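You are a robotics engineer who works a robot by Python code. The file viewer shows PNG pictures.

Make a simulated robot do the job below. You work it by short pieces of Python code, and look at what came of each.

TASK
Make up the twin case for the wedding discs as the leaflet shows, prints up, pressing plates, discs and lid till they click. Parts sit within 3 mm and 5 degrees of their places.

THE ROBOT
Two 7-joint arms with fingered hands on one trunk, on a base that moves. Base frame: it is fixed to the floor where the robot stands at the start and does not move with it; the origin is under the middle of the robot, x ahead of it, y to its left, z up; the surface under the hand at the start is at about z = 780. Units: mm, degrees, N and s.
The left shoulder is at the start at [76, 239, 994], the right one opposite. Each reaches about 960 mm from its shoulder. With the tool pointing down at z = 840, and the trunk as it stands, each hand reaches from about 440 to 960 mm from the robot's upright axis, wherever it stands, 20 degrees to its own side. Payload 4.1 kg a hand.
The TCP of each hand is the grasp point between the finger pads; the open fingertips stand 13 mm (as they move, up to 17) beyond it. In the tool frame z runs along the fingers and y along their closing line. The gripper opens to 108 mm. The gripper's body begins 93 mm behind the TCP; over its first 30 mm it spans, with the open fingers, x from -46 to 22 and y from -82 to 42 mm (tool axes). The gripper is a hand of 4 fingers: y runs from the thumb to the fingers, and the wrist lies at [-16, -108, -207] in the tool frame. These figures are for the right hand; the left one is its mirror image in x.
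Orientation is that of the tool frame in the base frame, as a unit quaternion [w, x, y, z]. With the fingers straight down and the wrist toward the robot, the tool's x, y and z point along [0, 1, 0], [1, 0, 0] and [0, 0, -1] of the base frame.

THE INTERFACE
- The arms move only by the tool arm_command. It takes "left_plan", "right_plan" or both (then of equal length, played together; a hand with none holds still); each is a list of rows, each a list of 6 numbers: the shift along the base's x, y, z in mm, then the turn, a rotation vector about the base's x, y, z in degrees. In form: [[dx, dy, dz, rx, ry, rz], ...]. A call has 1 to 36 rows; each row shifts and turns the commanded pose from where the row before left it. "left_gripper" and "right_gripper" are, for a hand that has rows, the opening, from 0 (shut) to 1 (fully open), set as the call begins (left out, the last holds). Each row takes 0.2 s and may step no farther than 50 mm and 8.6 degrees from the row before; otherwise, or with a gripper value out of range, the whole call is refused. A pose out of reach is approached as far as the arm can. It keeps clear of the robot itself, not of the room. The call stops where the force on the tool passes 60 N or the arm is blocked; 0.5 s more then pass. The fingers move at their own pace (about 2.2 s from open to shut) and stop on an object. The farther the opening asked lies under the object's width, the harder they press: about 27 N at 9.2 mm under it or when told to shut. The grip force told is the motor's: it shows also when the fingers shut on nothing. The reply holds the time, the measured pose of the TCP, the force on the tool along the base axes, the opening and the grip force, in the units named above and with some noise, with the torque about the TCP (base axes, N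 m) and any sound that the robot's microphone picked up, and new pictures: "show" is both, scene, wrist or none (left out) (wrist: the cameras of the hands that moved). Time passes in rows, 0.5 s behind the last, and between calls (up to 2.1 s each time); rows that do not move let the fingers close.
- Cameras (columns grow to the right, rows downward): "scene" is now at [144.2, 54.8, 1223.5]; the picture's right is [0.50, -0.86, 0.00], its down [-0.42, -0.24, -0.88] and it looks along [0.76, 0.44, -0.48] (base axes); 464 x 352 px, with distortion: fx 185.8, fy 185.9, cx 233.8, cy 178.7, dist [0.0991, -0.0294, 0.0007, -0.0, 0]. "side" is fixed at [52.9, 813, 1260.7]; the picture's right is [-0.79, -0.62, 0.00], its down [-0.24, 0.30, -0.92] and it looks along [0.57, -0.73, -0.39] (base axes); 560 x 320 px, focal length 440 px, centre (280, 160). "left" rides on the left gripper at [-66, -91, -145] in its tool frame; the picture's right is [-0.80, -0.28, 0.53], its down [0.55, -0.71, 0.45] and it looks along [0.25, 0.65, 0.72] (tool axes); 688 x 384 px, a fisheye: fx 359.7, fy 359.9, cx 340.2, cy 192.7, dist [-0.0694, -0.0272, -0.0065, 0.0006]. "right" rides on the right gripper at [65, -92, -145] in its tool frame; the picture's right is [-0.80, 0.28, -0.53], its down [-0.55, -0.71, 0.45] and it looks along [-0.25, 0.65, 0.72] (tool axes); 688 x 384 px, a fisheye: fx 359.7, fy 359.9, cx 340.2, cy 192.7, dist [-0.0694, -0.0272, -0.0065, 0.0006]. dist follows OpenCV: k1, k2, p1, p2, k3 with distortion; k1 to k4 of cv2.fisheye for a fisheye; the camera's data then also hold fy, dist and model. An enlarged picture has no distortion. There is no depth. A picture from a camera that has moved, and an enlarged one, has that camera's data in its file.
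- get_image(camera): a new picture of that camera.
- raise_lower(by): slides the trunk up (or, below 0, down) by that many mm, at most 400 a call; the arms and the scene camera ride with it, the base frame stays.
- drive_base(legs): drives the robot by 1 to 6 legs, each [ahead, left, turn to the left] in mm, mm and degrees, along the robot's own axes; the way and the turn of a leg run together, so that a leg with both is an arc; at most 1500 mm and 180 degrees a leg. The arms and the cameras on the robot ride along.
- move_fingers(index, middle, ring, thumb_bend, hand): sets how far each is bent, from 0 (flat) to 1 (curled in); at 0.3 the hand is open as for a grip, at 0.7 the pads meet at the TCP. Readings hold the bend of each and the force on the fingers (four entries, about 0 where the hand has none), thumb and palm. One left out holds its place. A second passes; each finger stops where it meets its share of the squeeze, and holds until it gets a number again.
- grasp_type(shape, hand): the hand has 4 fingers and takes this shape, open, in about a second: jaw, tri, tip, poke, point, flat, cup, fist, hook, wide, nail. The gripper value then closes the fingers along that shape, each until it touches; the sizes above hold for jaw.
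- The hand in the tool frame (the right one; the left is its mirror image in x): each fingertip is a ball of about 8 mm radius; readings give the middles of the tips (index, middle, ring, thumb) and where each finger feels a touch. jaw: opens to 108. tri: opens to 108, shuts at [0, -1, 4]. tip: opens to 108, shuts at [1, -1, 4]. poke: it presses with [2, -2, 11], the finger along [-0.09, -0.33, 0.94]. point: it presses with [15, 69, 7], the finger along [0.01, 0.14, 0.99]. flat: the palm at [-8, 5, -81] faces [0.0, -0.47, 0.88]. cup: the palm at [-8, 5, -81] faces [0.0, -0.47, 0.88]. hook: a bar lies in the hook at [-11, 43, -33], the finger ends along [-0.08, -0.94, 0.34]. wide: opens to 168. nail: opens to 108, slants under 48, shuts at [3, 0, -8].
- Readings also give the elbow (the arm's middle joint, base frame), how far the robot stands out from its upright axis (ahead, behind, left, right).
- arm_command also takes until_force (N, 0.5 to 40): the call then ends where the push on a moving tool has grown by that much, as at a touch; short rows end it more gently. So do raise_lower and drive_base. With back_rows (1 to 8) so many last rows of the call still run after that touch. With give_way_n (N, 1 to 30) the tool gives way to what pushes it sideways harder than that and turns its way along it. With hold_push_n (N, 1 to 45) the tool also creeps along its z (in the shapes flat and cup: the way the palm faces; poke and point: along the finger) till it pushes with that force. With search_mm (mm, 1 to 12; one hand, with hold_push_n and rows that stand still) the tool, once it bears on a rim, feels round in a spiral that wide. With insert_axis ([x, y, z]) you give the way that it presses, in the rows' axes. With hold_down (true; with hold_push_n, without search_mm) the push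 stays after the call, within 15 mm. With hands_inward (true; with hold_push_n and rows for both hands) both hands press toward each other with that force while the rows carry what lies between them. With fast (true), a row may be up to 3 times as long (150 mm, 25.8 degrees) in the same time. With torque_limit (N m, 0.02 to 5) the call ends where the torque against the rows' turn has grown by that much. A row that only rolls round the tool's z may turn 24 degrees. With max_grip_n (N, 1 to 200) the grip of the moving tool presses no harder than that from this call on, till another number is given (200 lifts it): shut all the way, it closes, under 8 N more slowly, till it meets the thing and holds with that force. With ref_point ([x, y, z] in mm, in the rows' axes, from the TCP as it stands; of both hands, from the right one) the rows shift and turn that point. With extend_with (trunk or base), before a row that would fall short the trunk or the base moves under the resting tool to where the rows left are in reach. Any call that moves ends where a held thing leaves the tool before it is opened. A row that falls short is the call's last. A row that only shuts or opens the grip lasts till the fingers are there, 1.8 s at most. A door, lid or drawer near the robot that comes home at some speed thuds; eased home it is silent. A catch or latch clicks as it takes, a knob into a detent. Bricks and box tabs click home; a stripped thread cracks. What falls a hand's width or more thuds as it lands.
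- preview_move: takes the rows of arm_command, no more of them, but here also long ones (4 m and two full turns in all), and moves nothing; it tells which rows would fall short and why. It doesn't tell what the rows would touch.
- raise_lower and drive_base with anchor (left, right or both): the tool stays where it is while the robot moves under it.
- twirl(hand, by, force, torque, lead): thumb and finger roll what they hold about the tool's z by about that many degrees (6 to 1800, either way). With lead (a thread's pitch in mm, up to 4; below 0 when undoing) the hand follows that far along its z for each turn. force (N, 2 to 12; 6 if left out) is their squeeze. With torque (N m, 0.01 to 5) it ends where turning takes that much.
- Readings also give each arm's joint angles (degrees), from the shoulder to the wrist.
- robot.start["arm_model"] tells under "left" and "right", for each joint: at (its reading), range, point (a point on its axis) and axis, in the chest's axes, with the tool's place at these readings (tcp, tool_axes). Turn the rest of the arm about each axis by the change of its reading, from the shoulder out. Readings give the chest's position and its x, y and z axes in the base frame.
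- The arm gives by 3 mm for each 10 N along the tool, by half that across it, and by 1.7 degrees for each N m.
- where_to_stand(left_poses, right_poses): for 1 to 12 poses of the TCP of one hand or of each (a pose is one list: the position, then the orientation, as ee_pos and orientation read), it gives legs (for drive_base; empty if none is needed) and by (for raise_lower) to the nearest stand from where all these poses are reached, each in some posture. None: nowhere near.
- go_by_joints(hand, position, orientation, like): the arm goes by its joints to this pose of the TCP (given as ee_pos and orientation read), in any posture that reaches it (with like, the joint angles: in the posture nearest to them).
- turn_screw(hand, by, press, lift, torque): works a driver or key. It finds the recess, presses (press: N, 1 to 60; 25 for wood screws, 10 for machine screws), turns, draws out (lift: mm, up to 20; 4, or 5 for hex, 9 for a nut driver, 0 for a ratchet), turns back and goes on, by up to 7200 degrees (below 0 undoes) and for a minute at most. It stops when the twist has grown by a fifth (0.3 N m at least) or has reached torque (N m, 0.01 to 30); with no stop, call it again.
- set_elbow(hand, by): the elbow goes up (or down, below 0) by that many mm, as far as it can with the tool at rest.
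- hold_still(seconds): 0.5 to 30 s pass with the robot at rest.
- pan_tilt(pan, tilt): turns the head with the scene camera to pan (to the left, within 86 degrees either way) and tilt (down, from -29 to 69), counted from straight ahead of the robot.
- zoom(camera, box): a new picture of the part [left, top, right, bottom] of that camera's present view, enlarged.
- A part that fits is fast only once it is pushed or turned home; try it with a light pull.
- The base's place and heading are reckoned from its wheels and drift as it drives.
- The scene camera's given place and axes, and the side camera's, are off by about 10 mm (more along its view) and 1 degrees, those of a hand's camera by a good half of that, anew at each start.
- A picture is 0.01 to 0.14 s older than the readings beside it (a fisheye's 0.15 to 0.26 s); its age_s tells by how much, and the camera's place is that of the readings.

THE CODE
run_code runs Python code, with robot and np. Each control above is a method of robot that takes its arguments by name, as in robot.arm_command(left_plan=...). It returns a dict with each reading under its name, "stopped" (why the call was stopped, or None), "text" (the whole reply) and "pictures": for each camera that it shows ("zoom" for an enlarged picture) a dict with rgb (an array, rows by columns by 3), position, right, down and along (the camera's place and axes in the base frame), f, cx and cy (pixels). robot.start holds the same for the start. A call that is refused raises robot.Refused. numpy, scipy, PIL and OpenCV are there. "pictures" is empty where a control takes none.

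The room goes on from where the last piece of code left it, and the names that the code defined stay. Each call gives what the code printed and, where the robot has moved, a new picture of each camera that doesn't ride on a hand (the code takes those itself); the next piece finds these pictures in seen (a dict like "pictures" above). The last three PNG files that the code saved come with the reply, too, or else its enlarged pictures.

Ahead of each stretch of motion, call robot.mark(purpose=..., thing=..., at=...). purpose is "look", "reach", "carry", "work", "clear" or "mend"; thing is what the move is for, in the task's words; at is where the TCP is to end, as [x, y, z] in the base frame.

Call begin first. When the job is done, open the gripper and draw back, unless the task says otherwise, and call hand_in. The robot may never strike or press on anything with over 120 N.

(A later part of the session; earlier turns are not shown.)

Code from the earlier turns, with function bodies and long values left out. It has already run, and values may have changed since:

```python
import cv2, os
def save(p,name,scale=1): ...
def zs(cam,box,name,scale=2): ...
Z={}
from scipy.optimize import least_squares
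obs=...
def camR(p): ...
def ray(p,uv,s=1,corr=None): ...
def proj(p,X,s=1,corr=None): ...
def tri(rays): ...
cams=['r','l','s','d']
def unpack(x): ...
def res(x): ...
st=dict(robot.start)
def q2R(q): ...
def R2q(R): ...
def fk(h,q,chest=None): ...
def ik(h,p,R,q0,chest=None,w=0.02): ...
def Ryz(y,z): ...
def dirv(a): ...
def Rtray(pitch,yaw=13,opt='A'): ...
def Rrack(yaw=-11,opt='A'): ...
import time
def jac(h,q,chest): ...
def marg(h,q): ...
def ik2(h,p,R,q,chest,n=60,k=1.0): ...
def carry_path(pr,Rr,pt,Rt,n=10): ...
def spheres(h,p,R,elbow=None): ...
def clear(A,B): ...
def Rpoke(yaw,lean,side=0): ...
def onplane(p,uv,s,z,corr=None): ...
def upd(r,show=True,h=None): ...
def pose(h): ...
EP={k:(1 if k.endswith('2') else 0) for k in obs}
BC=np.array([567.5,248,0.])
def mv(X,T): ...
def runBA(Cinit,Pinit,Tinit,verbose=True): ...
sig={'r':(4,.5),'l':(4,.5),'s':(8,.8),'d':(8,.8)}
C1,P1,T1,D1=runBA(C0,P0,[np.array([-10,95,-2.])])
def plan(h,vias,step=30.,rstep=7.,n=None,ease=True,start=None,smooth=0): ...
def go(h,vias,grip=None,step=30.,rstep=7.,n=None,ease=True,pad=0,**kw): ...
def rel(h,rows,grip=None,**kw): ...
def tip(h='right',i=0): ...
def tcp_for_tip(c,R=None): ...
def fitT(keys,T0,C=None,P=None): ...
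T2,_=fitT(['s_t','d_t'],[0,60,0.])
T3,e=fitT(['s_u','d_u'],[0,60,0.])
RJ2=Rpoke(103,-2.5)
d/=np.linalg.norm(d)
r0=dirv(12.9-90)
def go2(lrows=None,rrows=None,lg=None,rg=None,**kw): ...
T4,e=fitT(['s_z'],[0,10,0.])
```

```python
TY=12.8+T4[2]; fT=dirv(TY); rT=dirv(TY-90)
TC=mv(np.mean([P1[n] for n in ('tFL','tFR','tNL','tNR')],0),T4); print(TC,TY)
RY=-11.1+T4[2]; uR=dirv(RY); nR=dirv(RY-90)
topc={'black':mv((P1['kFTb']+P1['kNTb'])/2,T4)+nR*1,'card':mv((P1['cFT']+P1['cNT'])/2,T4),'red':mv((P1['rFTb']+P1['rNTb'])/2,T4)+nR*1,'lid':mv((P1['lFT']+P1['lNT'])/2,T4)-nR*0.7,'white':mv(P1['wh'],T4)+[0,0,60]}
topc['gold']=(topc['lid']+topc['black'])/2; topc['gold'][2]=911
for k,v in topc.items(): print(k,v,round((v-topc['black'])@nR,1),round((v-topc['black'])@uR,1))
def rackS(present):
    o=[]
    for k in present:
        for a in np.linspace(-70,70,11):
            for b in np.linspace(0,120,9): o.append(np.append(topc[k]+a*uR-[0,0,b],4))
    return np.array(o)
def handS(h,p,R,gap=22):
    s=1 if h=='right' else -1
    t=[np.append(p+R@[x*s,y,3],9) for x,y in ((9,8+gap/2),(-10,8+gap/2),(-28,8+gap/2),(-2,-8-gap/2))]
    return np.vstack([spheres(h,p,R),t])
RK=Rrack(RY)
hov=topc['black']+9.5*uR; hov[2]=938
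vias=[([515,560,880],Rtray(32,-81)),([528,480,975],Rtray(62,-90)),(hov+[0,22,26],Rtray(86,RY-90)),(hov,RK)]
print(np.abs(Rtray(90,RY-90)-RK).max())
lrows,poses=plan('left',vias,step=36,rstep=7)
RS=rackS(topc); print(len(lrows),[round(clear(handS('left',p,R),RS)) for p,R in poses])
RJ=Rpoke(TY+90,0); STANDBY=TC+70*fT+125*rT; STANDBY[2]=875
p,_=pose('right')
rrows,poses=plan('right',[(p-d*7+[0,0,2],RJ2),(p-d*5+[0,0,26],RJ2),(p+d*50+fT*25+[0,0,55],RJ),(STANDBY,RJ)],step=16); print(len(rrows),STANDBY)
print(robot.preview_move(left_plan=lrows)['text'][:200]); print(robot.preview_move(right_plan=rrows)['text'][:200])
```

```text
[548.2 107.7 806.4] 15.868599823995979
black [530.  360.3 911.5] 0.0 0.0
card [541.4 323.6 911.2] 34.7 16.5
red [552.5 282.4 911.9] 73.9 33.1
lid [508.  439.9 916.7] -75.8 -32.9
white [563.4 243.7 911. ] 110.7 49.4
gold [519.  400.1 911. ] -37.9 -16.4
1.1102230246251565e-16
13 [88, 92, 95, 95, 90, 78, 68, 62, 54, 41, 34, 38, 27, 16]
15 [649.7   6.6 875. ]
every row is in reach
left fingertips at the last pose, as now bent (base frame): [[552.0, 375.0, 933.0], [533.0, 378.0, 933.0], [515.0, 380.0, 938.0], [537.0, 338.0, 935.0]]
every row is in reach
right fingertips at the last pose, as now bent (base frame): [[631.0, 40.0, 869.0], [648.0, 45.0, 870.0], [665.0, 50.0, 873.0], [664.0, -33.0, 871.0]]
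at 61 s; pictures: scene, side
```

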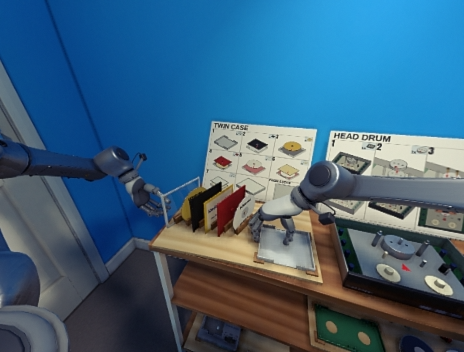

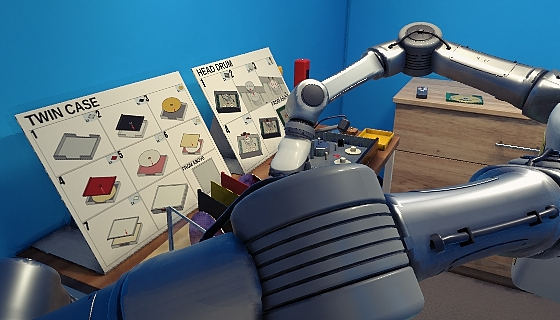

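```python
robot.mark(purpose='reach',thing='black plate',at=[round(hov[0],1),round(hov[1],1),904])
r=go2(lrows,rrows,lg=0.11)
print([tip('left',i) for i in range(4)],st['left_fingertips'])
Z['l_h']=zs('left',[270,100,600,384],'a.png',2)
Z['s_h']=zs('scene',[155,150,265,245],'b.png',3)
Z['d_h']=zs('side',[140,150,300,300],'c.png',3)
```

```text
t 64.2 stopped: None
  left [540.3, 358.6, 937.7] F [0.7, -0.2, 0.0] gap 11.2 grip 0.0 ff [0.1, 0.1, 0.0, 0.1, 0.1, 0.1] q [123, 75, -113, 104, -90, 101, -56]
  right [650.3, 2.4, 873.5] F [0.4, 0.5, 0.1] gap 63.9 grip 0.0 ff [0.1, 0.0, 0.1, 0.0, 0.0, 0.0] q [98, 40, -96, 66, -32, 66, 104]
  > left joints allow a turn about the tool's z of: [100.0, -250.0]
  > right joints allow a turn about the tool's z of: [70.0, -60.0]
[array([550.4, 371.1, 933.1]), array([531.7, 373.6, 932.9]), array([514.7, 377.1, 938.2]), array([538.4, 344.6, 935.6])] [[-8.3, 13.8, 4.5], [10.6, 13.7, 4.8], [27.9, 14.8, -0.4], [0.0, -14.1, 2.1]]
at 64 s; pictures: scene, side, a.png, b.png, c.png
```

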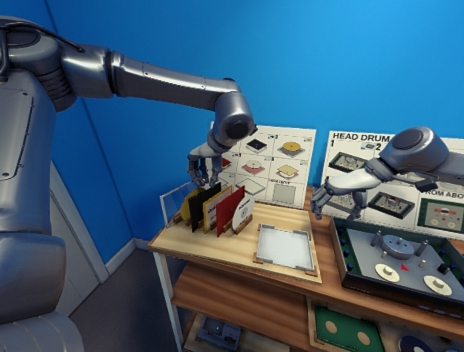

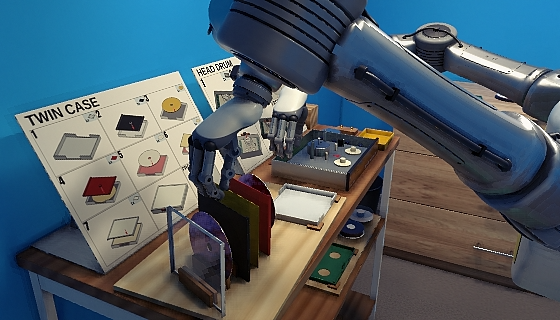

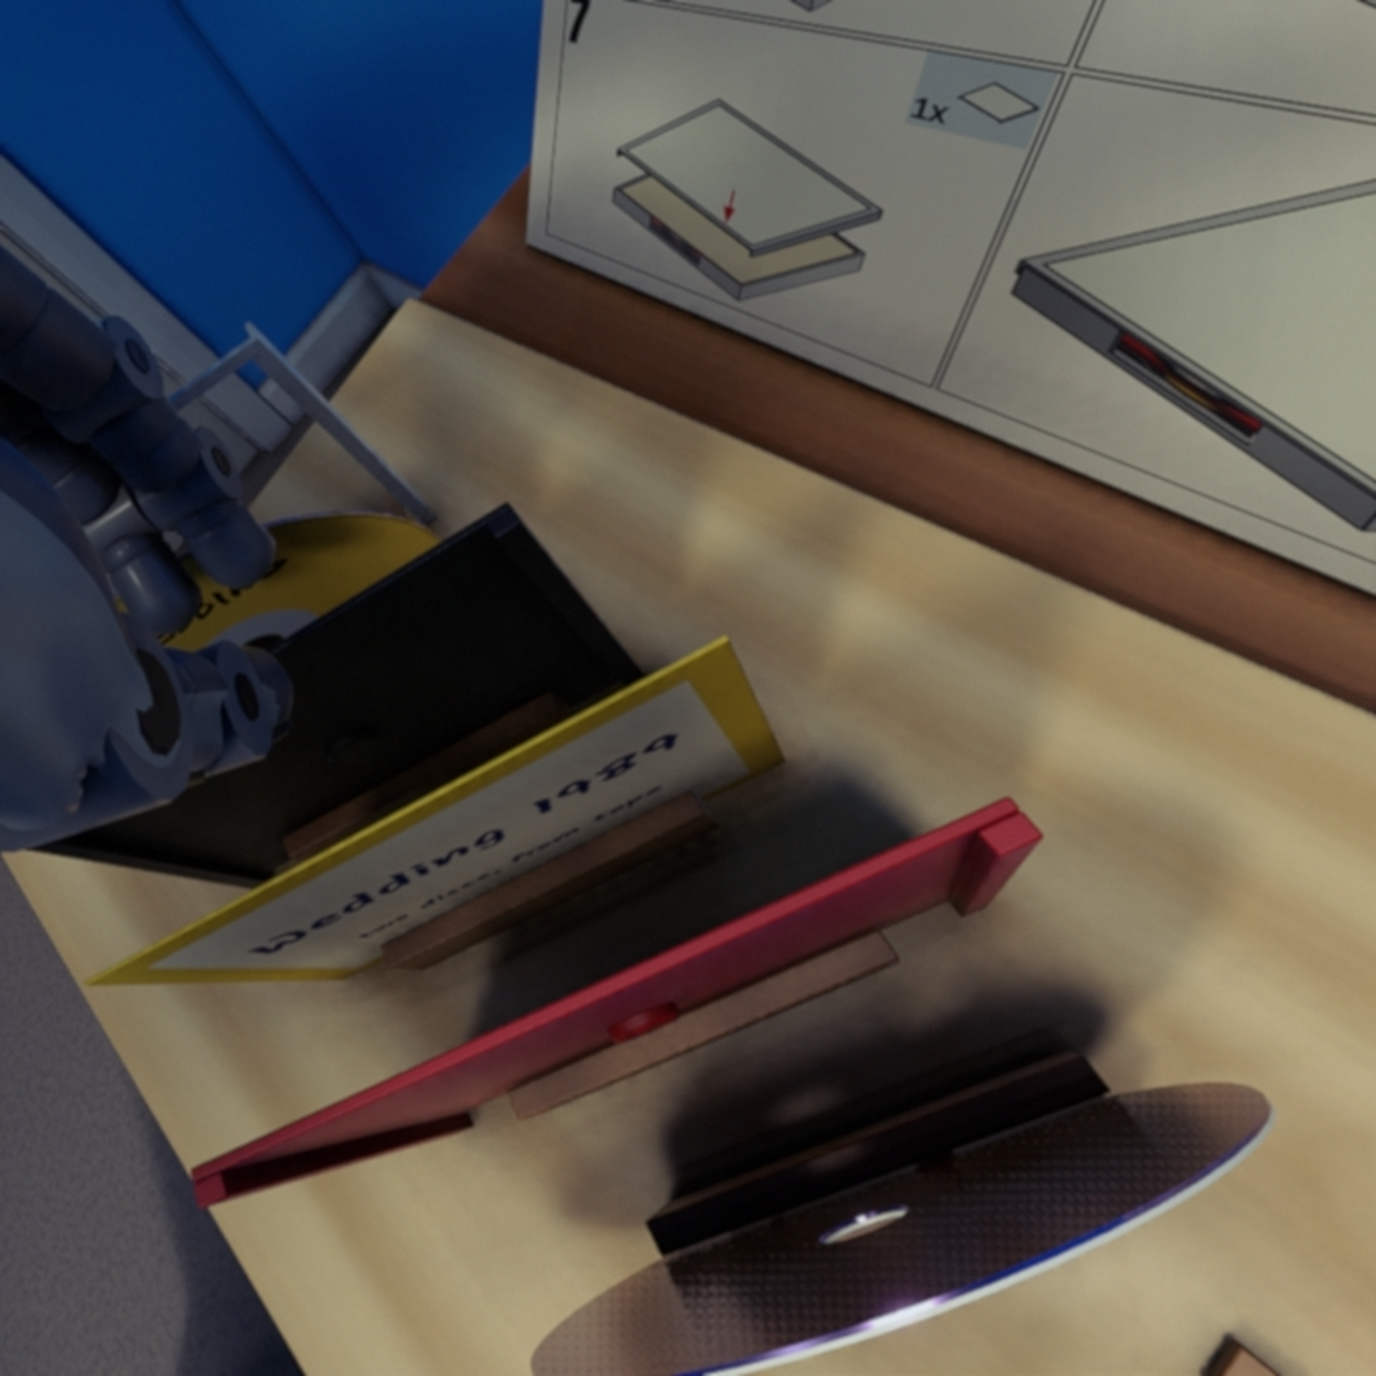

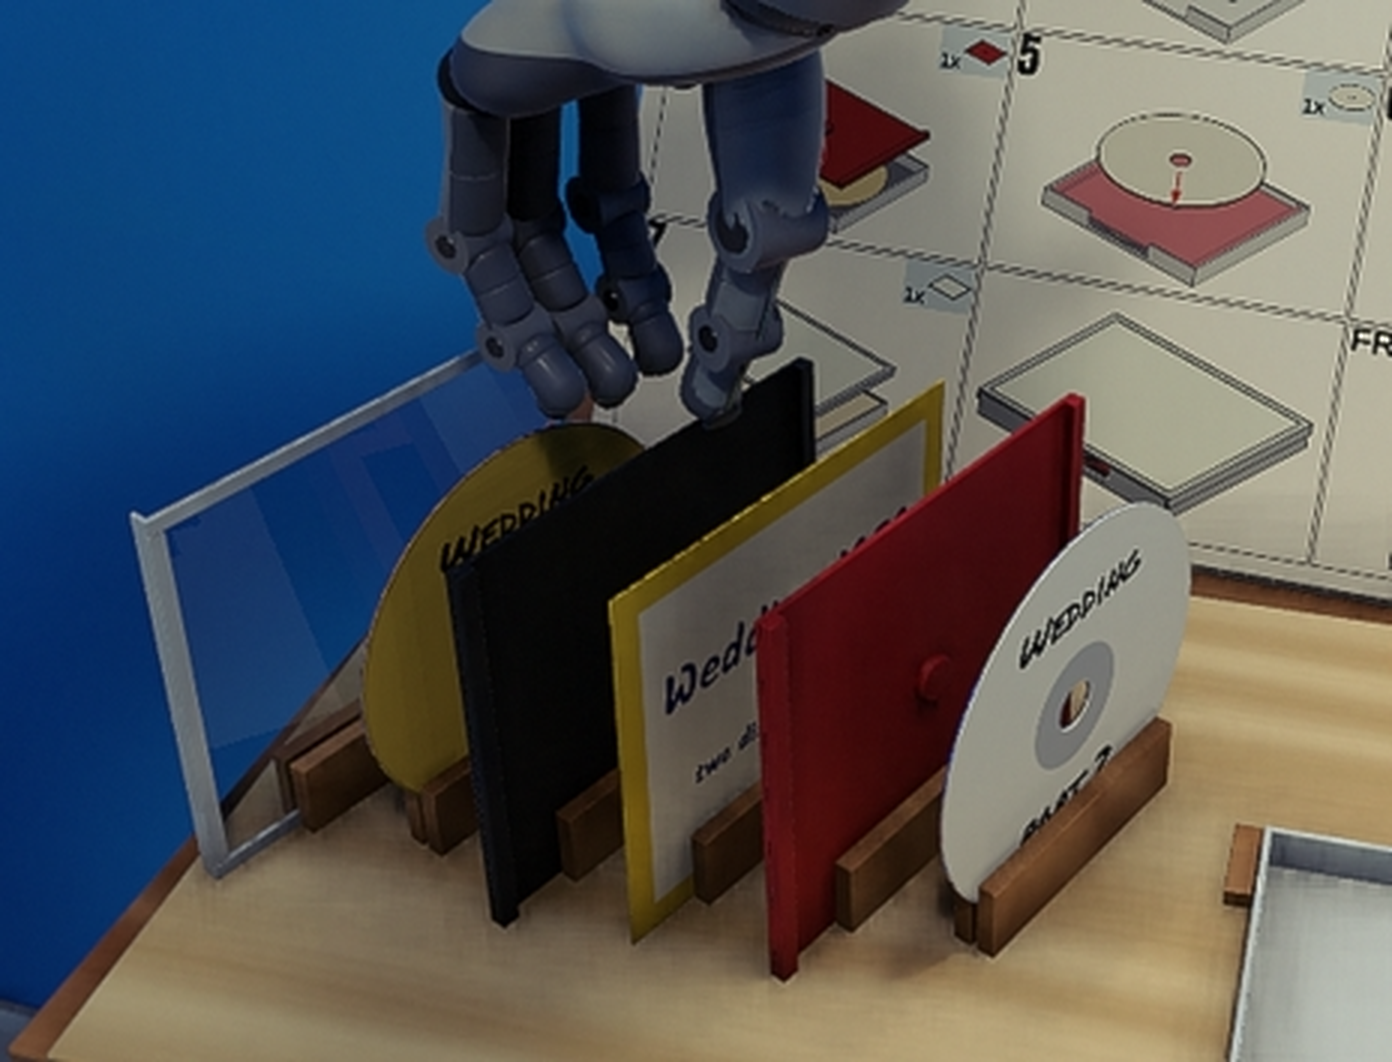

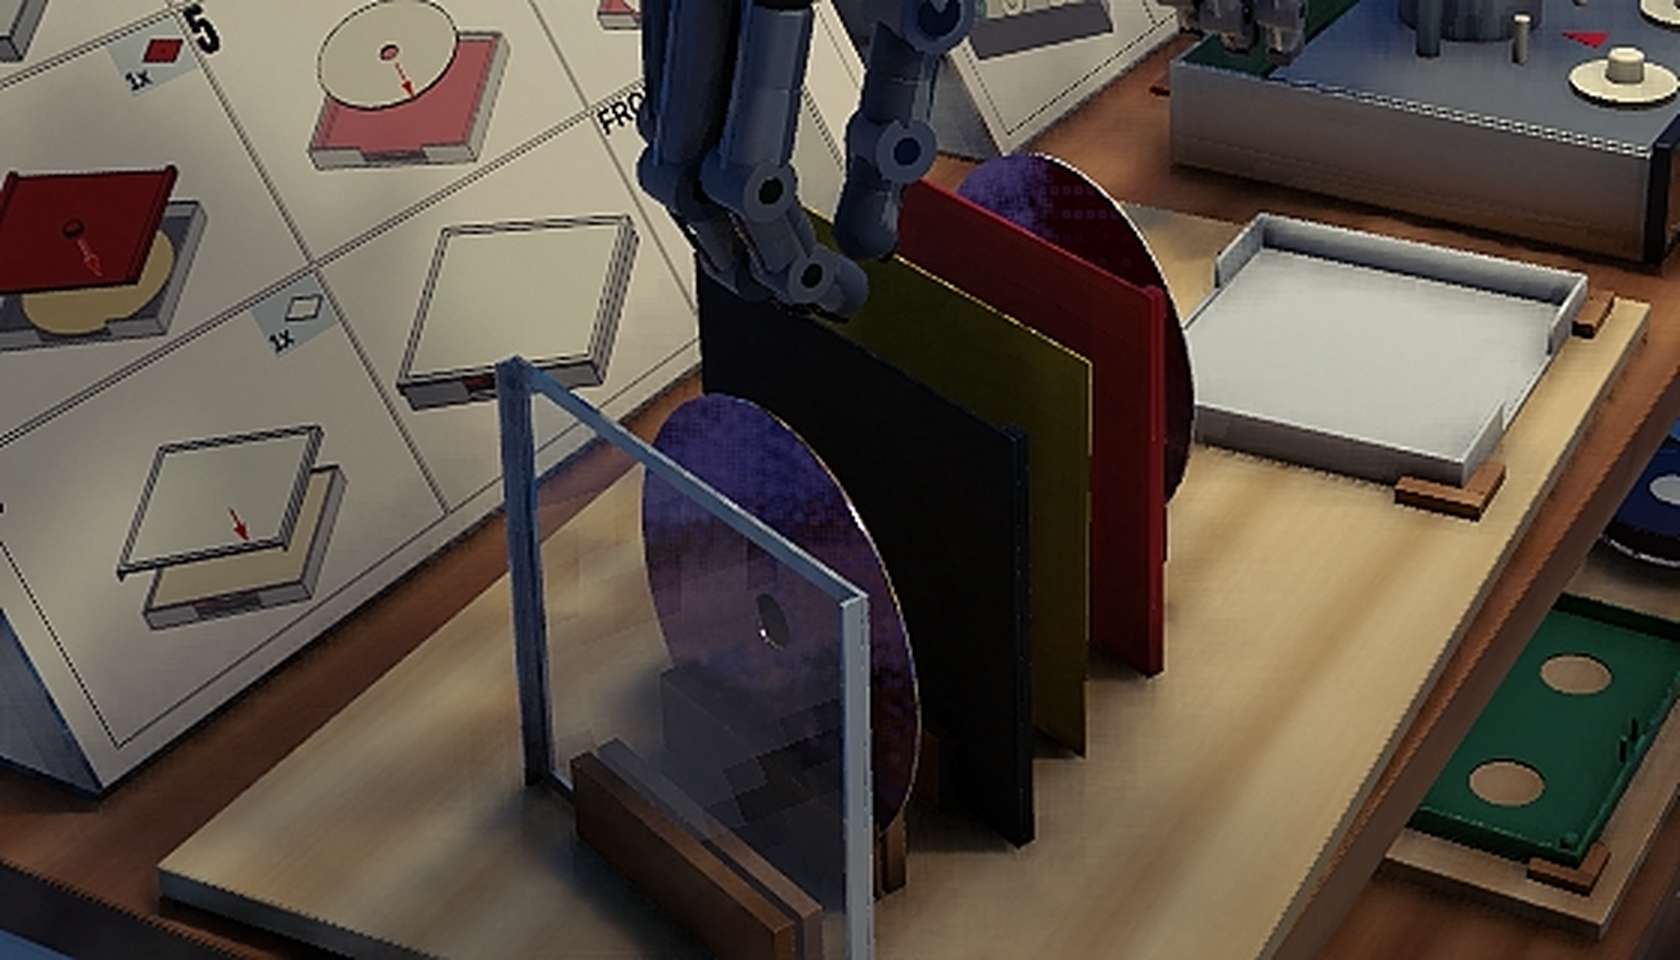

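```python
Z['r_h']=zs('right',[125,40,370,285],'a.png',2)
Z['s_h2']=zs('scene',[248,212,328,290],'b.png',3)
Z['d_h2']=zs('side',[262,172,352,238],'c.png',3)
```

```text
at 64 s; pictures: a.png, b.png, c.png
```

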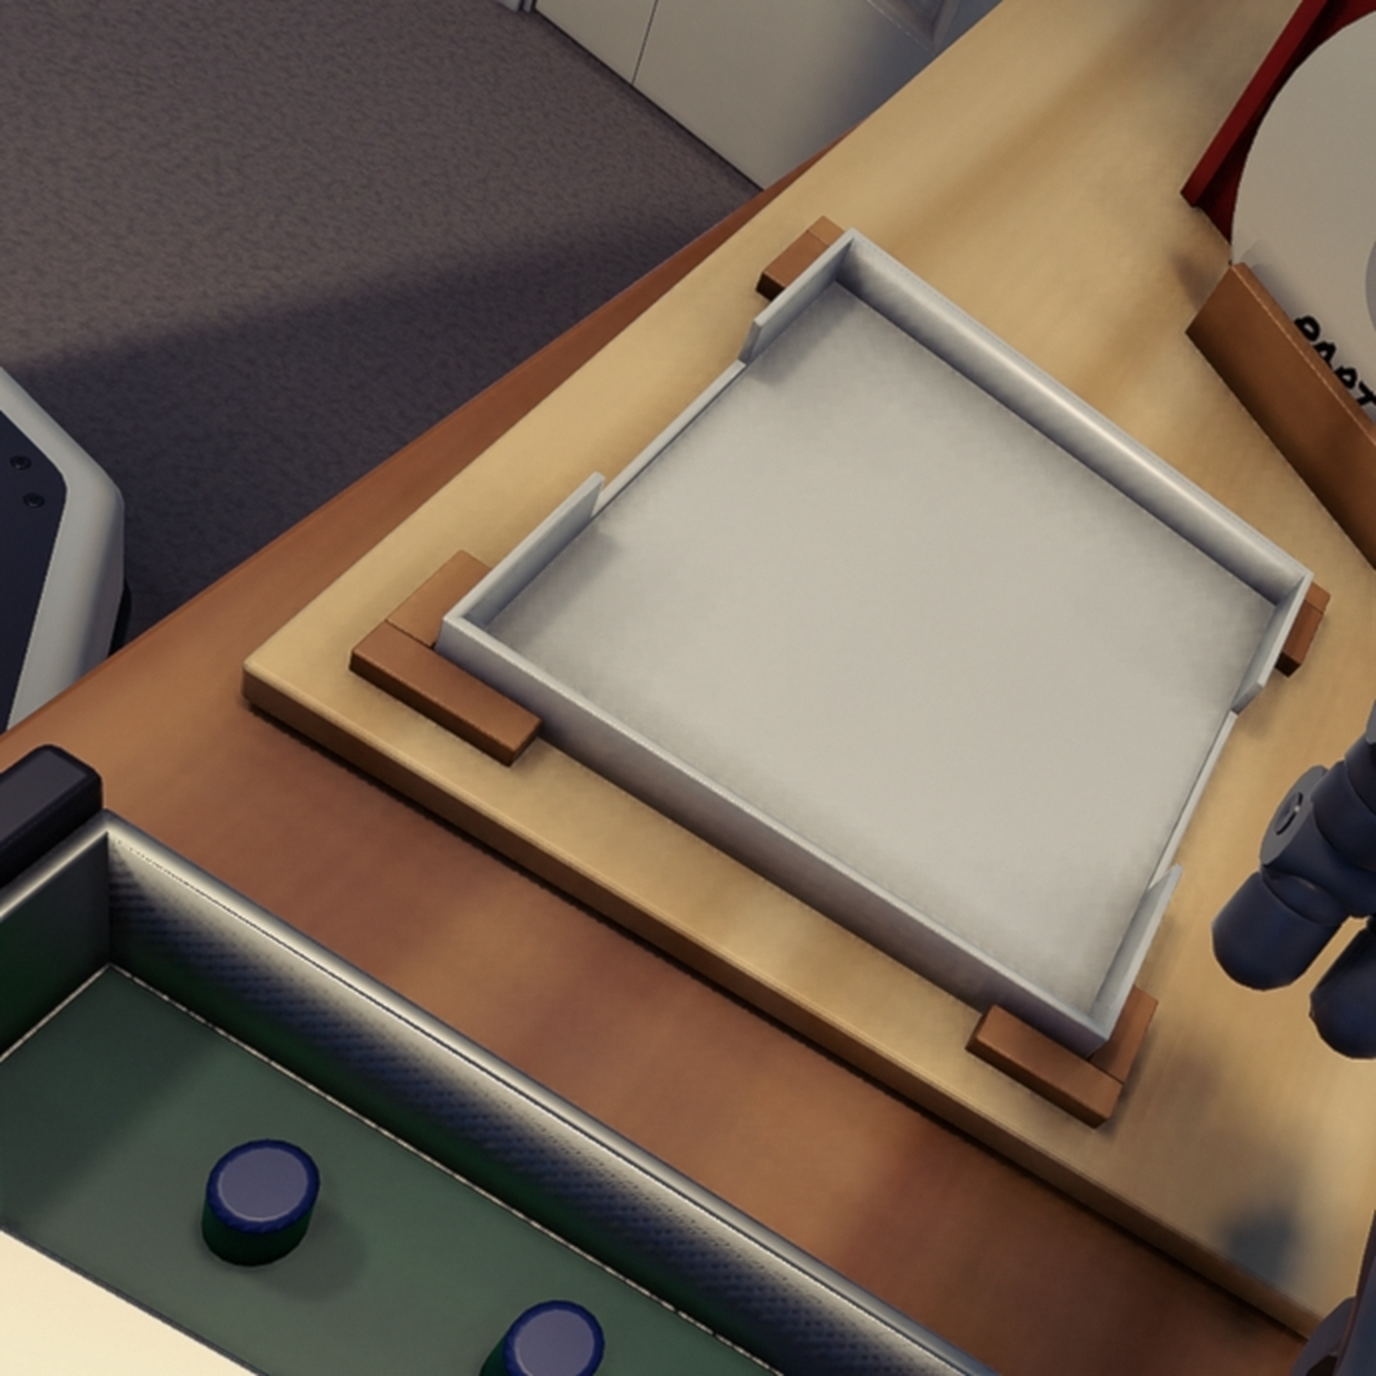

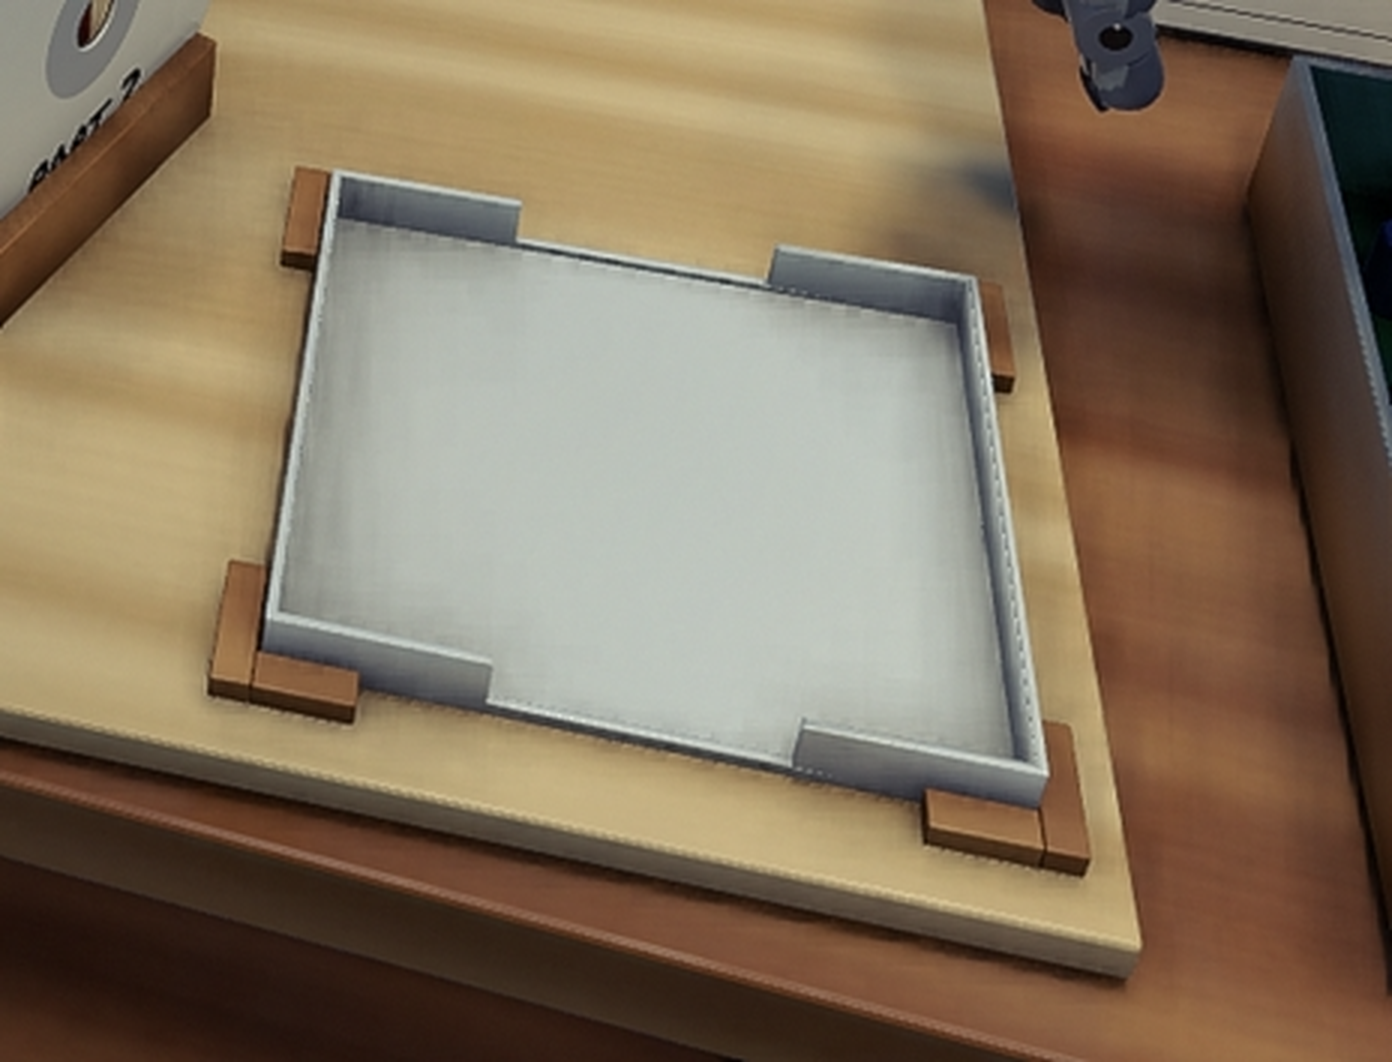

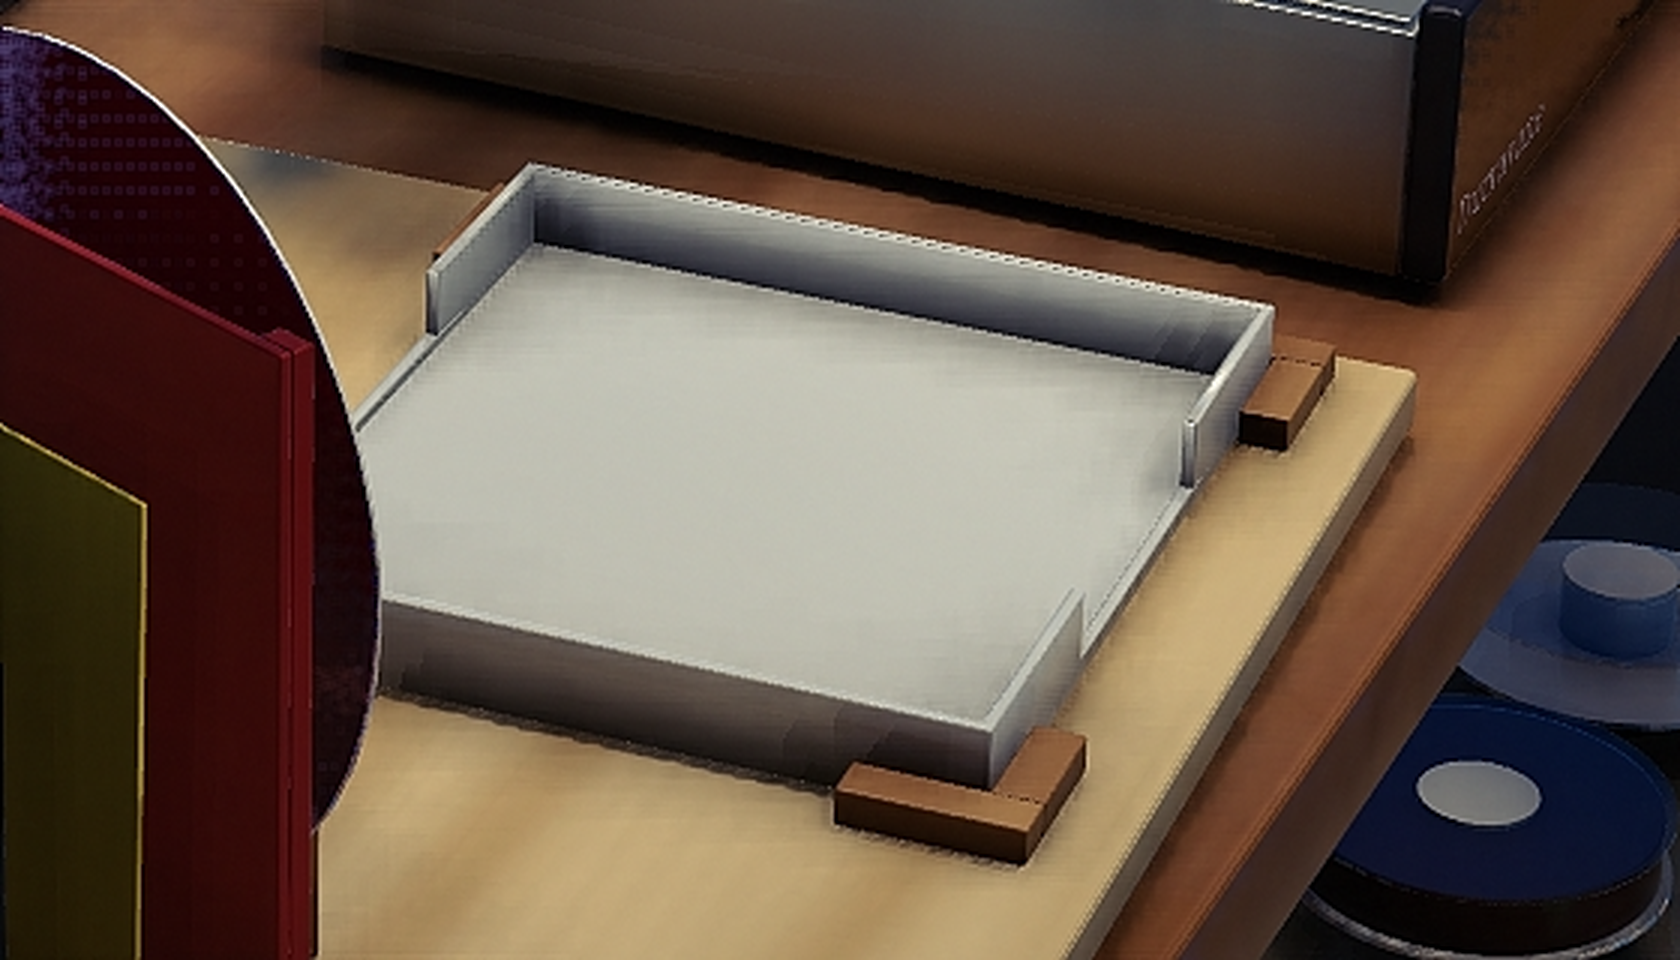

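```python
for k in ('s_t','d_t'): EP[k]=2
obs['s_w']=(3,dict(bNL=(277,690),lNB=(440,551),cNB=(776,617),rNBf=(897,651),kNBf=(671,600)))
obs['d_w']=(3,dict(bFL=(426,836),pBL=(594,637),cNB=(1506,734),cFT=(1169,74),cNT=(1481,295),kNBf=(1431,836),rNBf=(1609,628)))
obs['l_w']=(2,dict(bFL=(346,205),pBL=(538,224),kFL=(952,1064),cFT=(513,462),rFTb=(700,584),kFTb=(377,385)))
obs['l_x']=(2,dict(bFL=(1080,395)))
obs['s_u']=(3,dict(kNL=(331,711),kNR=(947,865),kFR=(962,463),bNR=(977,935),bFR=(992,253)))
obs['d_u']=(3,dict(kNL=(1048,802),kNR=(1310,463),bNR=(1366,478)))
for k in ('s_w','d_w','l_w','l_x','s_u','d_u'): EP[k]=3
obs['l_h']=(2,dict(bFL=(411,297),pBL=(527,243),kFTb_=(507,503),cFT_=(727,637),cNT_=(87,984),rFTb_=(1011,797),rFTf_=(1043,835),rNTb_=(191,1172),rNTf_=(203,1207),wh_=(863,1225),lFTt_=(249,322),kFL=(1228,1336)))
obs['s_h']=(3,dict(kNTb_=(446,567),kFTb_=(801,358),cFT_=(943,381),cNT_=(610,601),rNTb_=(756,621),rNTf_=(772,632),rFTb_=(1072,393),rFTf_=(1084,399),wh_=(1076,704),lNT_=(145,523),lNTt_=(131,511),lNB=(216,880),rNBf=(784,981),kNBf=(502,928),cNB=(634,943),bNL=(47,1056),kFL=(1237,823),uFL=(1265,827)))
obs['d_h']=(3,dict(bFL=(160,866),pBL=(103,789),lNT_=(867,595),lNTt_=(841,603),lFTt_=(497,365),kNTb_=(1011,436),cNT_=(1091,362),rNTb_=(1151,293),rNTf_=(1166,289),cNB=(1085,756),rNBf=(1163,672),kNBf=(1033,840),bNR=(1649,305)))
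obs['r_h']=(2,dict(uNL=(852,229),uNR=(443,615),uFR=(1106,1040),uFL=(1313,576),kNL=(822,216),kNR=(353,653),kFR=(1109,1113),kFL=(1330,594),bNR=(243,662),rNBf=(1181,193)))
obs['s_h2']=(3,dict(uFL=(332,170),uFR=(976,277),uNR=(1049,772),uNL=(266,618),kNL=(208,677),kNR=(1091,858),kFL=(296,166),kFR=(1002,285),bNR=(1142,948)))
obs['d_h2']=(3,dict(uFR=(530,162),uNR=(1274,306),uNL=(990,731),kNL=(1026,832),kNR=(1335,347),bNR=(1416,371),cNT_=(147,505),rNTb_=(280,358),rNTf_=(313,347)))
for k in ('l_h','s_h','d_h','r_h','s_h2','d_h2'): EP[k]=4
obs.pop('s_z',None)
for k in ('s_t','d_t'):
    for n in list(obs[k][1]):
        if n[0]=='t': obs[k][1].pop(n)
ball=[('l_x',2,(410,548),np.array([527.8,575.8,766.8])),('l_x',2,(330,605),np.array([508.,569.7,767.8])),('l_h',2,(238,553),tip('left',0)),('l_h',2,(163,597),tip('left',1)),('r_h',2,(1262,941),tip('right',0))]
names=sorted({n for s,d_ in obs.values() for n in d_})
from scipy.sparse import lil_matrix
def shot(k): return (k[0],)+tuple(np.round(Z[k]['position'],0))
def runBA2(Cinit,Pinit,Tinit,ballsig=1.5):
    nE=max(EP.values()); nn=len(names); shots=sorted({shot(k) for k in obs if k[0]!='d'}); SH={k:shot(k) for k in obs}
    RC={k:camR(Z[k]) for k in obs}; idx={k:[names.index(n) for n in obs[k][1]] for k in obs}; uv={k:np.array(list(obs[k][1].values()),float) for k in obs}
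    W={k:np.array([1.5 if n[0] in 'bptu' or n[-1]=='_' or (n[0]=='k' and len(n)==3) else 3.5 for n in obs[k][1]]) for k in obs}; FX={k:np.array([n[0]=='p' for n in obs[k][1]]) for k in obs}
    def un(x):
        C={c:x[6*i:6*i+6] for i,c in enumerate(cams)}; PP=x[24:24+3*nn].reshape(-1,3)
        o=24+3*nn; T=[np.zeros(3)]+[x[o+3*i:o+3*i+3] for i in range(nE)]; o+=3*nE
        return C,PP,T,{s:x[o+6*i:o+6*i+6] for i,s in enumerate(shots)}
    def pj(k,X,s,cc):
        p=Z[k]; R=RC[k]; o=p['position']+R@cc[:3]; c=(X-o)@(R@cv2.Rodrigues(np.radians(cc[3:6]))[0])
        return np.stack([(c[...,0]/c[...,2]*p['f']+p['cx'])*s,(c[...,1]/c[...,2]*p['f']+p['cy'])*s],-1),c[...,2]
    G=[[names.index(n) for n in g] for g in (['bNL','bNR','bFL','bFR','cNB','rNBf','kNBf','lNB'],['tFL','tFR','tNL','tNR','uFL','uFR','uNL','uNR'],['kFL','kFR','kNL','kNR'])]
    def rs(x):
        C,PP,T,D=un(x); r=[]
        for k in obs:
            t=T[EP[k]]; a=np.radians(t[2]); Rz=np.array([[np.cos(a),-np.sin(a),0],[np.sin(a),np.cos(a),0],[0,0,1]])
            X=PP[idx[k]]; Xm=(X-BC)@Rz.T+BC+[t[0],t[1],0]; Xm[FX[k]]=X[FX[k]]
            r.append(((pj(k,Xm,obs[k][0],C[k[0]]+D.get(SH[k],0))[0]-uv[k])/W[k][:,None]).ravel())
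        for k,s,u,X in ball:
            q,z=pj(k,X,s,C[k[0]]); r.append((q-u)*z/(Z[k]['f']*s)/ballsig)
        for c in cams: r+=[C[c][:3]/sig[c][0],C[c][3:]/sig[c][1]]
        for s in shots: r+=[D[s][:3]/0.3,D[s][3:]/0.1]
        for g in G: z=PP[g,2]; r.append((z-z.mean())/0.3)
        r.append([(PP[G[0],2].mean()-790.6)/0.7])
        return np.concatenate(r)
    x0=np.concatenate([Cinit[c] for c in cams]+[Pinit[n] if n in Pinit else Pinit[n.rstrip('_').replace('u','t')] for n in names]+list(Tinit)+[np.zeros(6*len(shots))])
    s=least_squares(rs,x0,loss='soft_l1',x_scale='jac',max_nfev=25); C,PP,T,D=un(s.x)
    print('rms',np.sqrt(np.mean(rs(s.x)**2)))
    for c in cams: print(c,C[c][:3],np.round(C[c][3:],2).tolist())
    for k in D: print(k,np.round(D[k],2).tolist())
    print('T',[np.round(t,2).tolist() for t in T])
    for k,s_,u,X in ball: print(k,pj(k,X,s_,C[k[0]])[0]-u)
    return C,dict(zip(names,PP)),T,D
t0=time.time(); C2,P2,TT,D2=runBA2(C1,P1,[T1[1],T2,T3,T4]); print(time.time()-t0)
W2={n:mv(P2[n],TT[4]) for n in names if n[0]!='p'}
for n in names:
    if n[-1]=='_' or n[0] in 'ub': print(n,W2[n])
for a,b in [('uFL','uFR'),('uNL','uNR'),('uFL','uNL'),('uFR','uNR'),('rFTb_','rNTb_'),('kFTb_','kNTb_'),('cFT_','cNT_'),('lFTt_','lNTt_'),('cNT_','cNB'),('rNTf_','rNBf'),('lNT_','lNB')]:
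    d_=W2[a]-W2[b]; print(a,b,round(np.linalg.norm(d_),1),round(np.degrees(np.arctan2(d_[1],d_[0])),1))
```

```text
rms 0.8608527653407642
r [ 3.   0.3 -8.2] [0.43, -0.81, 0.14]
l [-2.   0.2  5.3] [0.3, 0.12, 0.67]
s [ 2.3 -3.4 -4.5] [-0.52, 1.28, 0.19]
d [ 1.1 -0.8  5.6] [0.11, -0.13, -0.82]
('l', np.float64(374.0), np.float64(425.0), np.float64(1235.0)) [0.17, 0.28, 0.11, -0.12, 0.02, 0.11]
('l', np.float64(563.0), np.float64(685.0), np.float64(926.0)) [0.0, 0.08, 0.0, -0.02, -0.0, 0.02]
('l', np.float64(594.0), np.float64(258.0), np.float64(1081.0)) [-0.22, -1.31, 0.02, 0.03, 0.0, -0.09]
('l', np.float64(599.0), np.float64(249.0), np.float64(1129.0)) [0.22, -0.03, -0.06, 0.27, 0.05, -0.01]
('l', np.float64(599.0), np.float64(251.0), np.float64(1129.0)) [-0.0, 0.02, -0.04, -0.01, 0.0, 0.0]
('r', np.float64(469.0), np.float64(105.0), np.float64(1178.0)) [0.14, -0.09, -0.08, -0.0, 0.05, -0.01]
('r', np.float64(603.0), np.float64(-150.0), np.float64(996.0)) [-0.06, 0.25, -0.07, 0.02, -0.02, 0.0]
('r', np.float64(609.0), np.float64(-101.0), np.float64(1019.0)) [-0.09, -0.17, 0.14, 0.02, -0.07, 0.01]
('s', np.float64(144.0), np.float64(55.0), np.float64(1224.0)) [0.06, -0.17, -0.1, -0.02, 0.02, -0.21]
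('s', np.float64(145.0), np.float64(55.0), np.float64(1223.0)) [0.02, -0.01, -0.08, 0.01, 0.02, 0.06]
('s', np.float64(145.0), np.float64(57.0), np.float64(1223.0)) [-0.03, -0.01, -0.01, 0.01, -0.04, 0.03]
('s', np.float64(146.0), np.float64(53.0), np.float64(1223.0)) [-0.02, 0.09, -0.06, 0.02, -0.0, 0.1]
('s', np.float64(146.0), np.float64(54.0), np.float64(1223.0)) [-0.06, 0.01, -0.03, -0.02, -0.04, -0.01]
('s', np.float64(146.0), np.float64(54.0), np.float64(1224.0)) [0.04, 0.07, 0.58, -0.0, 0.04, -0.05]
T [[0.0, 0.0, 0.0], [-15.17, 105.23, 1.91], [-12.36, 71.62, 0.8], [-14.12, 69.97, 0.03], [-4.9, 11.88, 2.96]]
l_x [-3.5  4.9]
l_x [-9.1 18.4]
l_h [-9.1 -9.4]
l_h [-7.2 -3.3]
r_h [ 5.6 12.4]
32.692298412323
bFL [627.  516.5 790.4]
bFR [752.1  74.9 790.7]
bNL [367.9 442.9 790.7]
bNR [492.7   1.6 790.6]
cFT_ [608.7 310.6 910.5]
cNT_ [473.7 329.4 911.1]
kFTb_ [597.2 352.9 911.9]
kNTb_ [462.2 372.4 913.4]
lFTt_ [580.  433.4 917.1]
lNT_ [434.9 448.  917.7]
lNTt_ [436.3 454.5 918.3]
rFTb_ [619.9 273.8 911.7]
rFTf_ [619.  268.9 911.6]
rNTb_ [484.  293.2 912.1]
rNTf_ [483.4 288.1 911.5]
uFL [590.  193.2 805.4]
uFR [628.4  56.5 805.6]
uNL [469.  158.6 805.6]
uNR [507.1  22.7 805.8]
wh_ [562.4 242.6 850.4]
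uFL uFR 142.0 105.7
uNL uNR 141.2 105.7
uFL uNL 125.9 16.0
uFR uNR 125.9 15.6
rFTb_ rNTb_ 137.2 -8.1
kFTb_ kNTb_ 136.4 -8.2
cFT_ cNT_ 136.3 -7.9
lFTt_ lNTt_ 145.3 -8.3
cNT_ cNB 120.3 -106.8
rNTf_ rNBf 120.5 -142.9
lNT_ lNB 126.9 -108.9
at 64 s; pictures: none, as the robot has not moved
```

```python
CC=C2
TC=np.mean([W2[n] for n in ('uFL','uFR','uNL','uNR')],0); TY=15.75; fT=dirv(TY); rT=dirv(TY-90)
RY=-8.1; uR=dirv(RY); nR=dirv(RY-90); RK=Rrack(RY); ZB=790.6
topc['black']=(W2['kFTb_']+W2['kNTb_'])/2+nR*1; topc['red']=(W2['rFTb_']+W2['rNTb_'])/2+nR*1; topc['card']=(W2['cFT_']+W2['cNT_'])/2
topc['lid']=(W2['lFTt_']+W2['lNTt_'])/2+nR*5.5; topc['white']=W2['wh_']+[0,0,60]; topc['gold']=(topc['lid']+topc['black'])/2; topc['gold'][2]=910.6
gp=topc['black']+9.5*uR; gp[2]=904
robot.mark(purpose='reach',thing='black plate',at=gp.round(1).tolist())
r=go('left',[([gp[0],gp[1],926],RK),(gp,RK)],step=9,until_force=4)
if r['stopped'] is None:
    r=rel('left',[[0,0,0]]*2,grip=0)
print(st['left_fingertips'])
a=zs('left',[230,150,480,384],'a.png',2)
b=zs('scene',[170,160,240,215],'b.png',3)
```

```text
t 66.0 stopped: None
  left [538.2, 360.2, 904.3] F [-0.1, -0.3, 0.4] gap 11.2 grip 0.1 ff [0.0, 0.1, 0.0, 0.0, 0.0, 0.0] q [120, 75, -113, 107, -92, 98, -53]
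  > left joints allow a turn about the tool's z of: [100.0, -250.0]
t 67.7 stopped: None
  left [538.4, 360.3, 904.0] F [0.1, 1.5, 0.3] gap 0.2 grip 26.7 ff [12.4, 6.3, 5.3, 0.0, 23.3, 0.1] q [120, 75, -113, 107, -92, 98, -53]
  > left joints allow a turn about the tool's z of: [100.0, -250.0]
[[-4.7, 5.4, 4.3], [10.8, 6.0, 3.1], [27.8, 5.3, 0.7], [-1.6, -6.9, 2.0]]
at 68 s; pictures: scene, side, a.png, b.png
```

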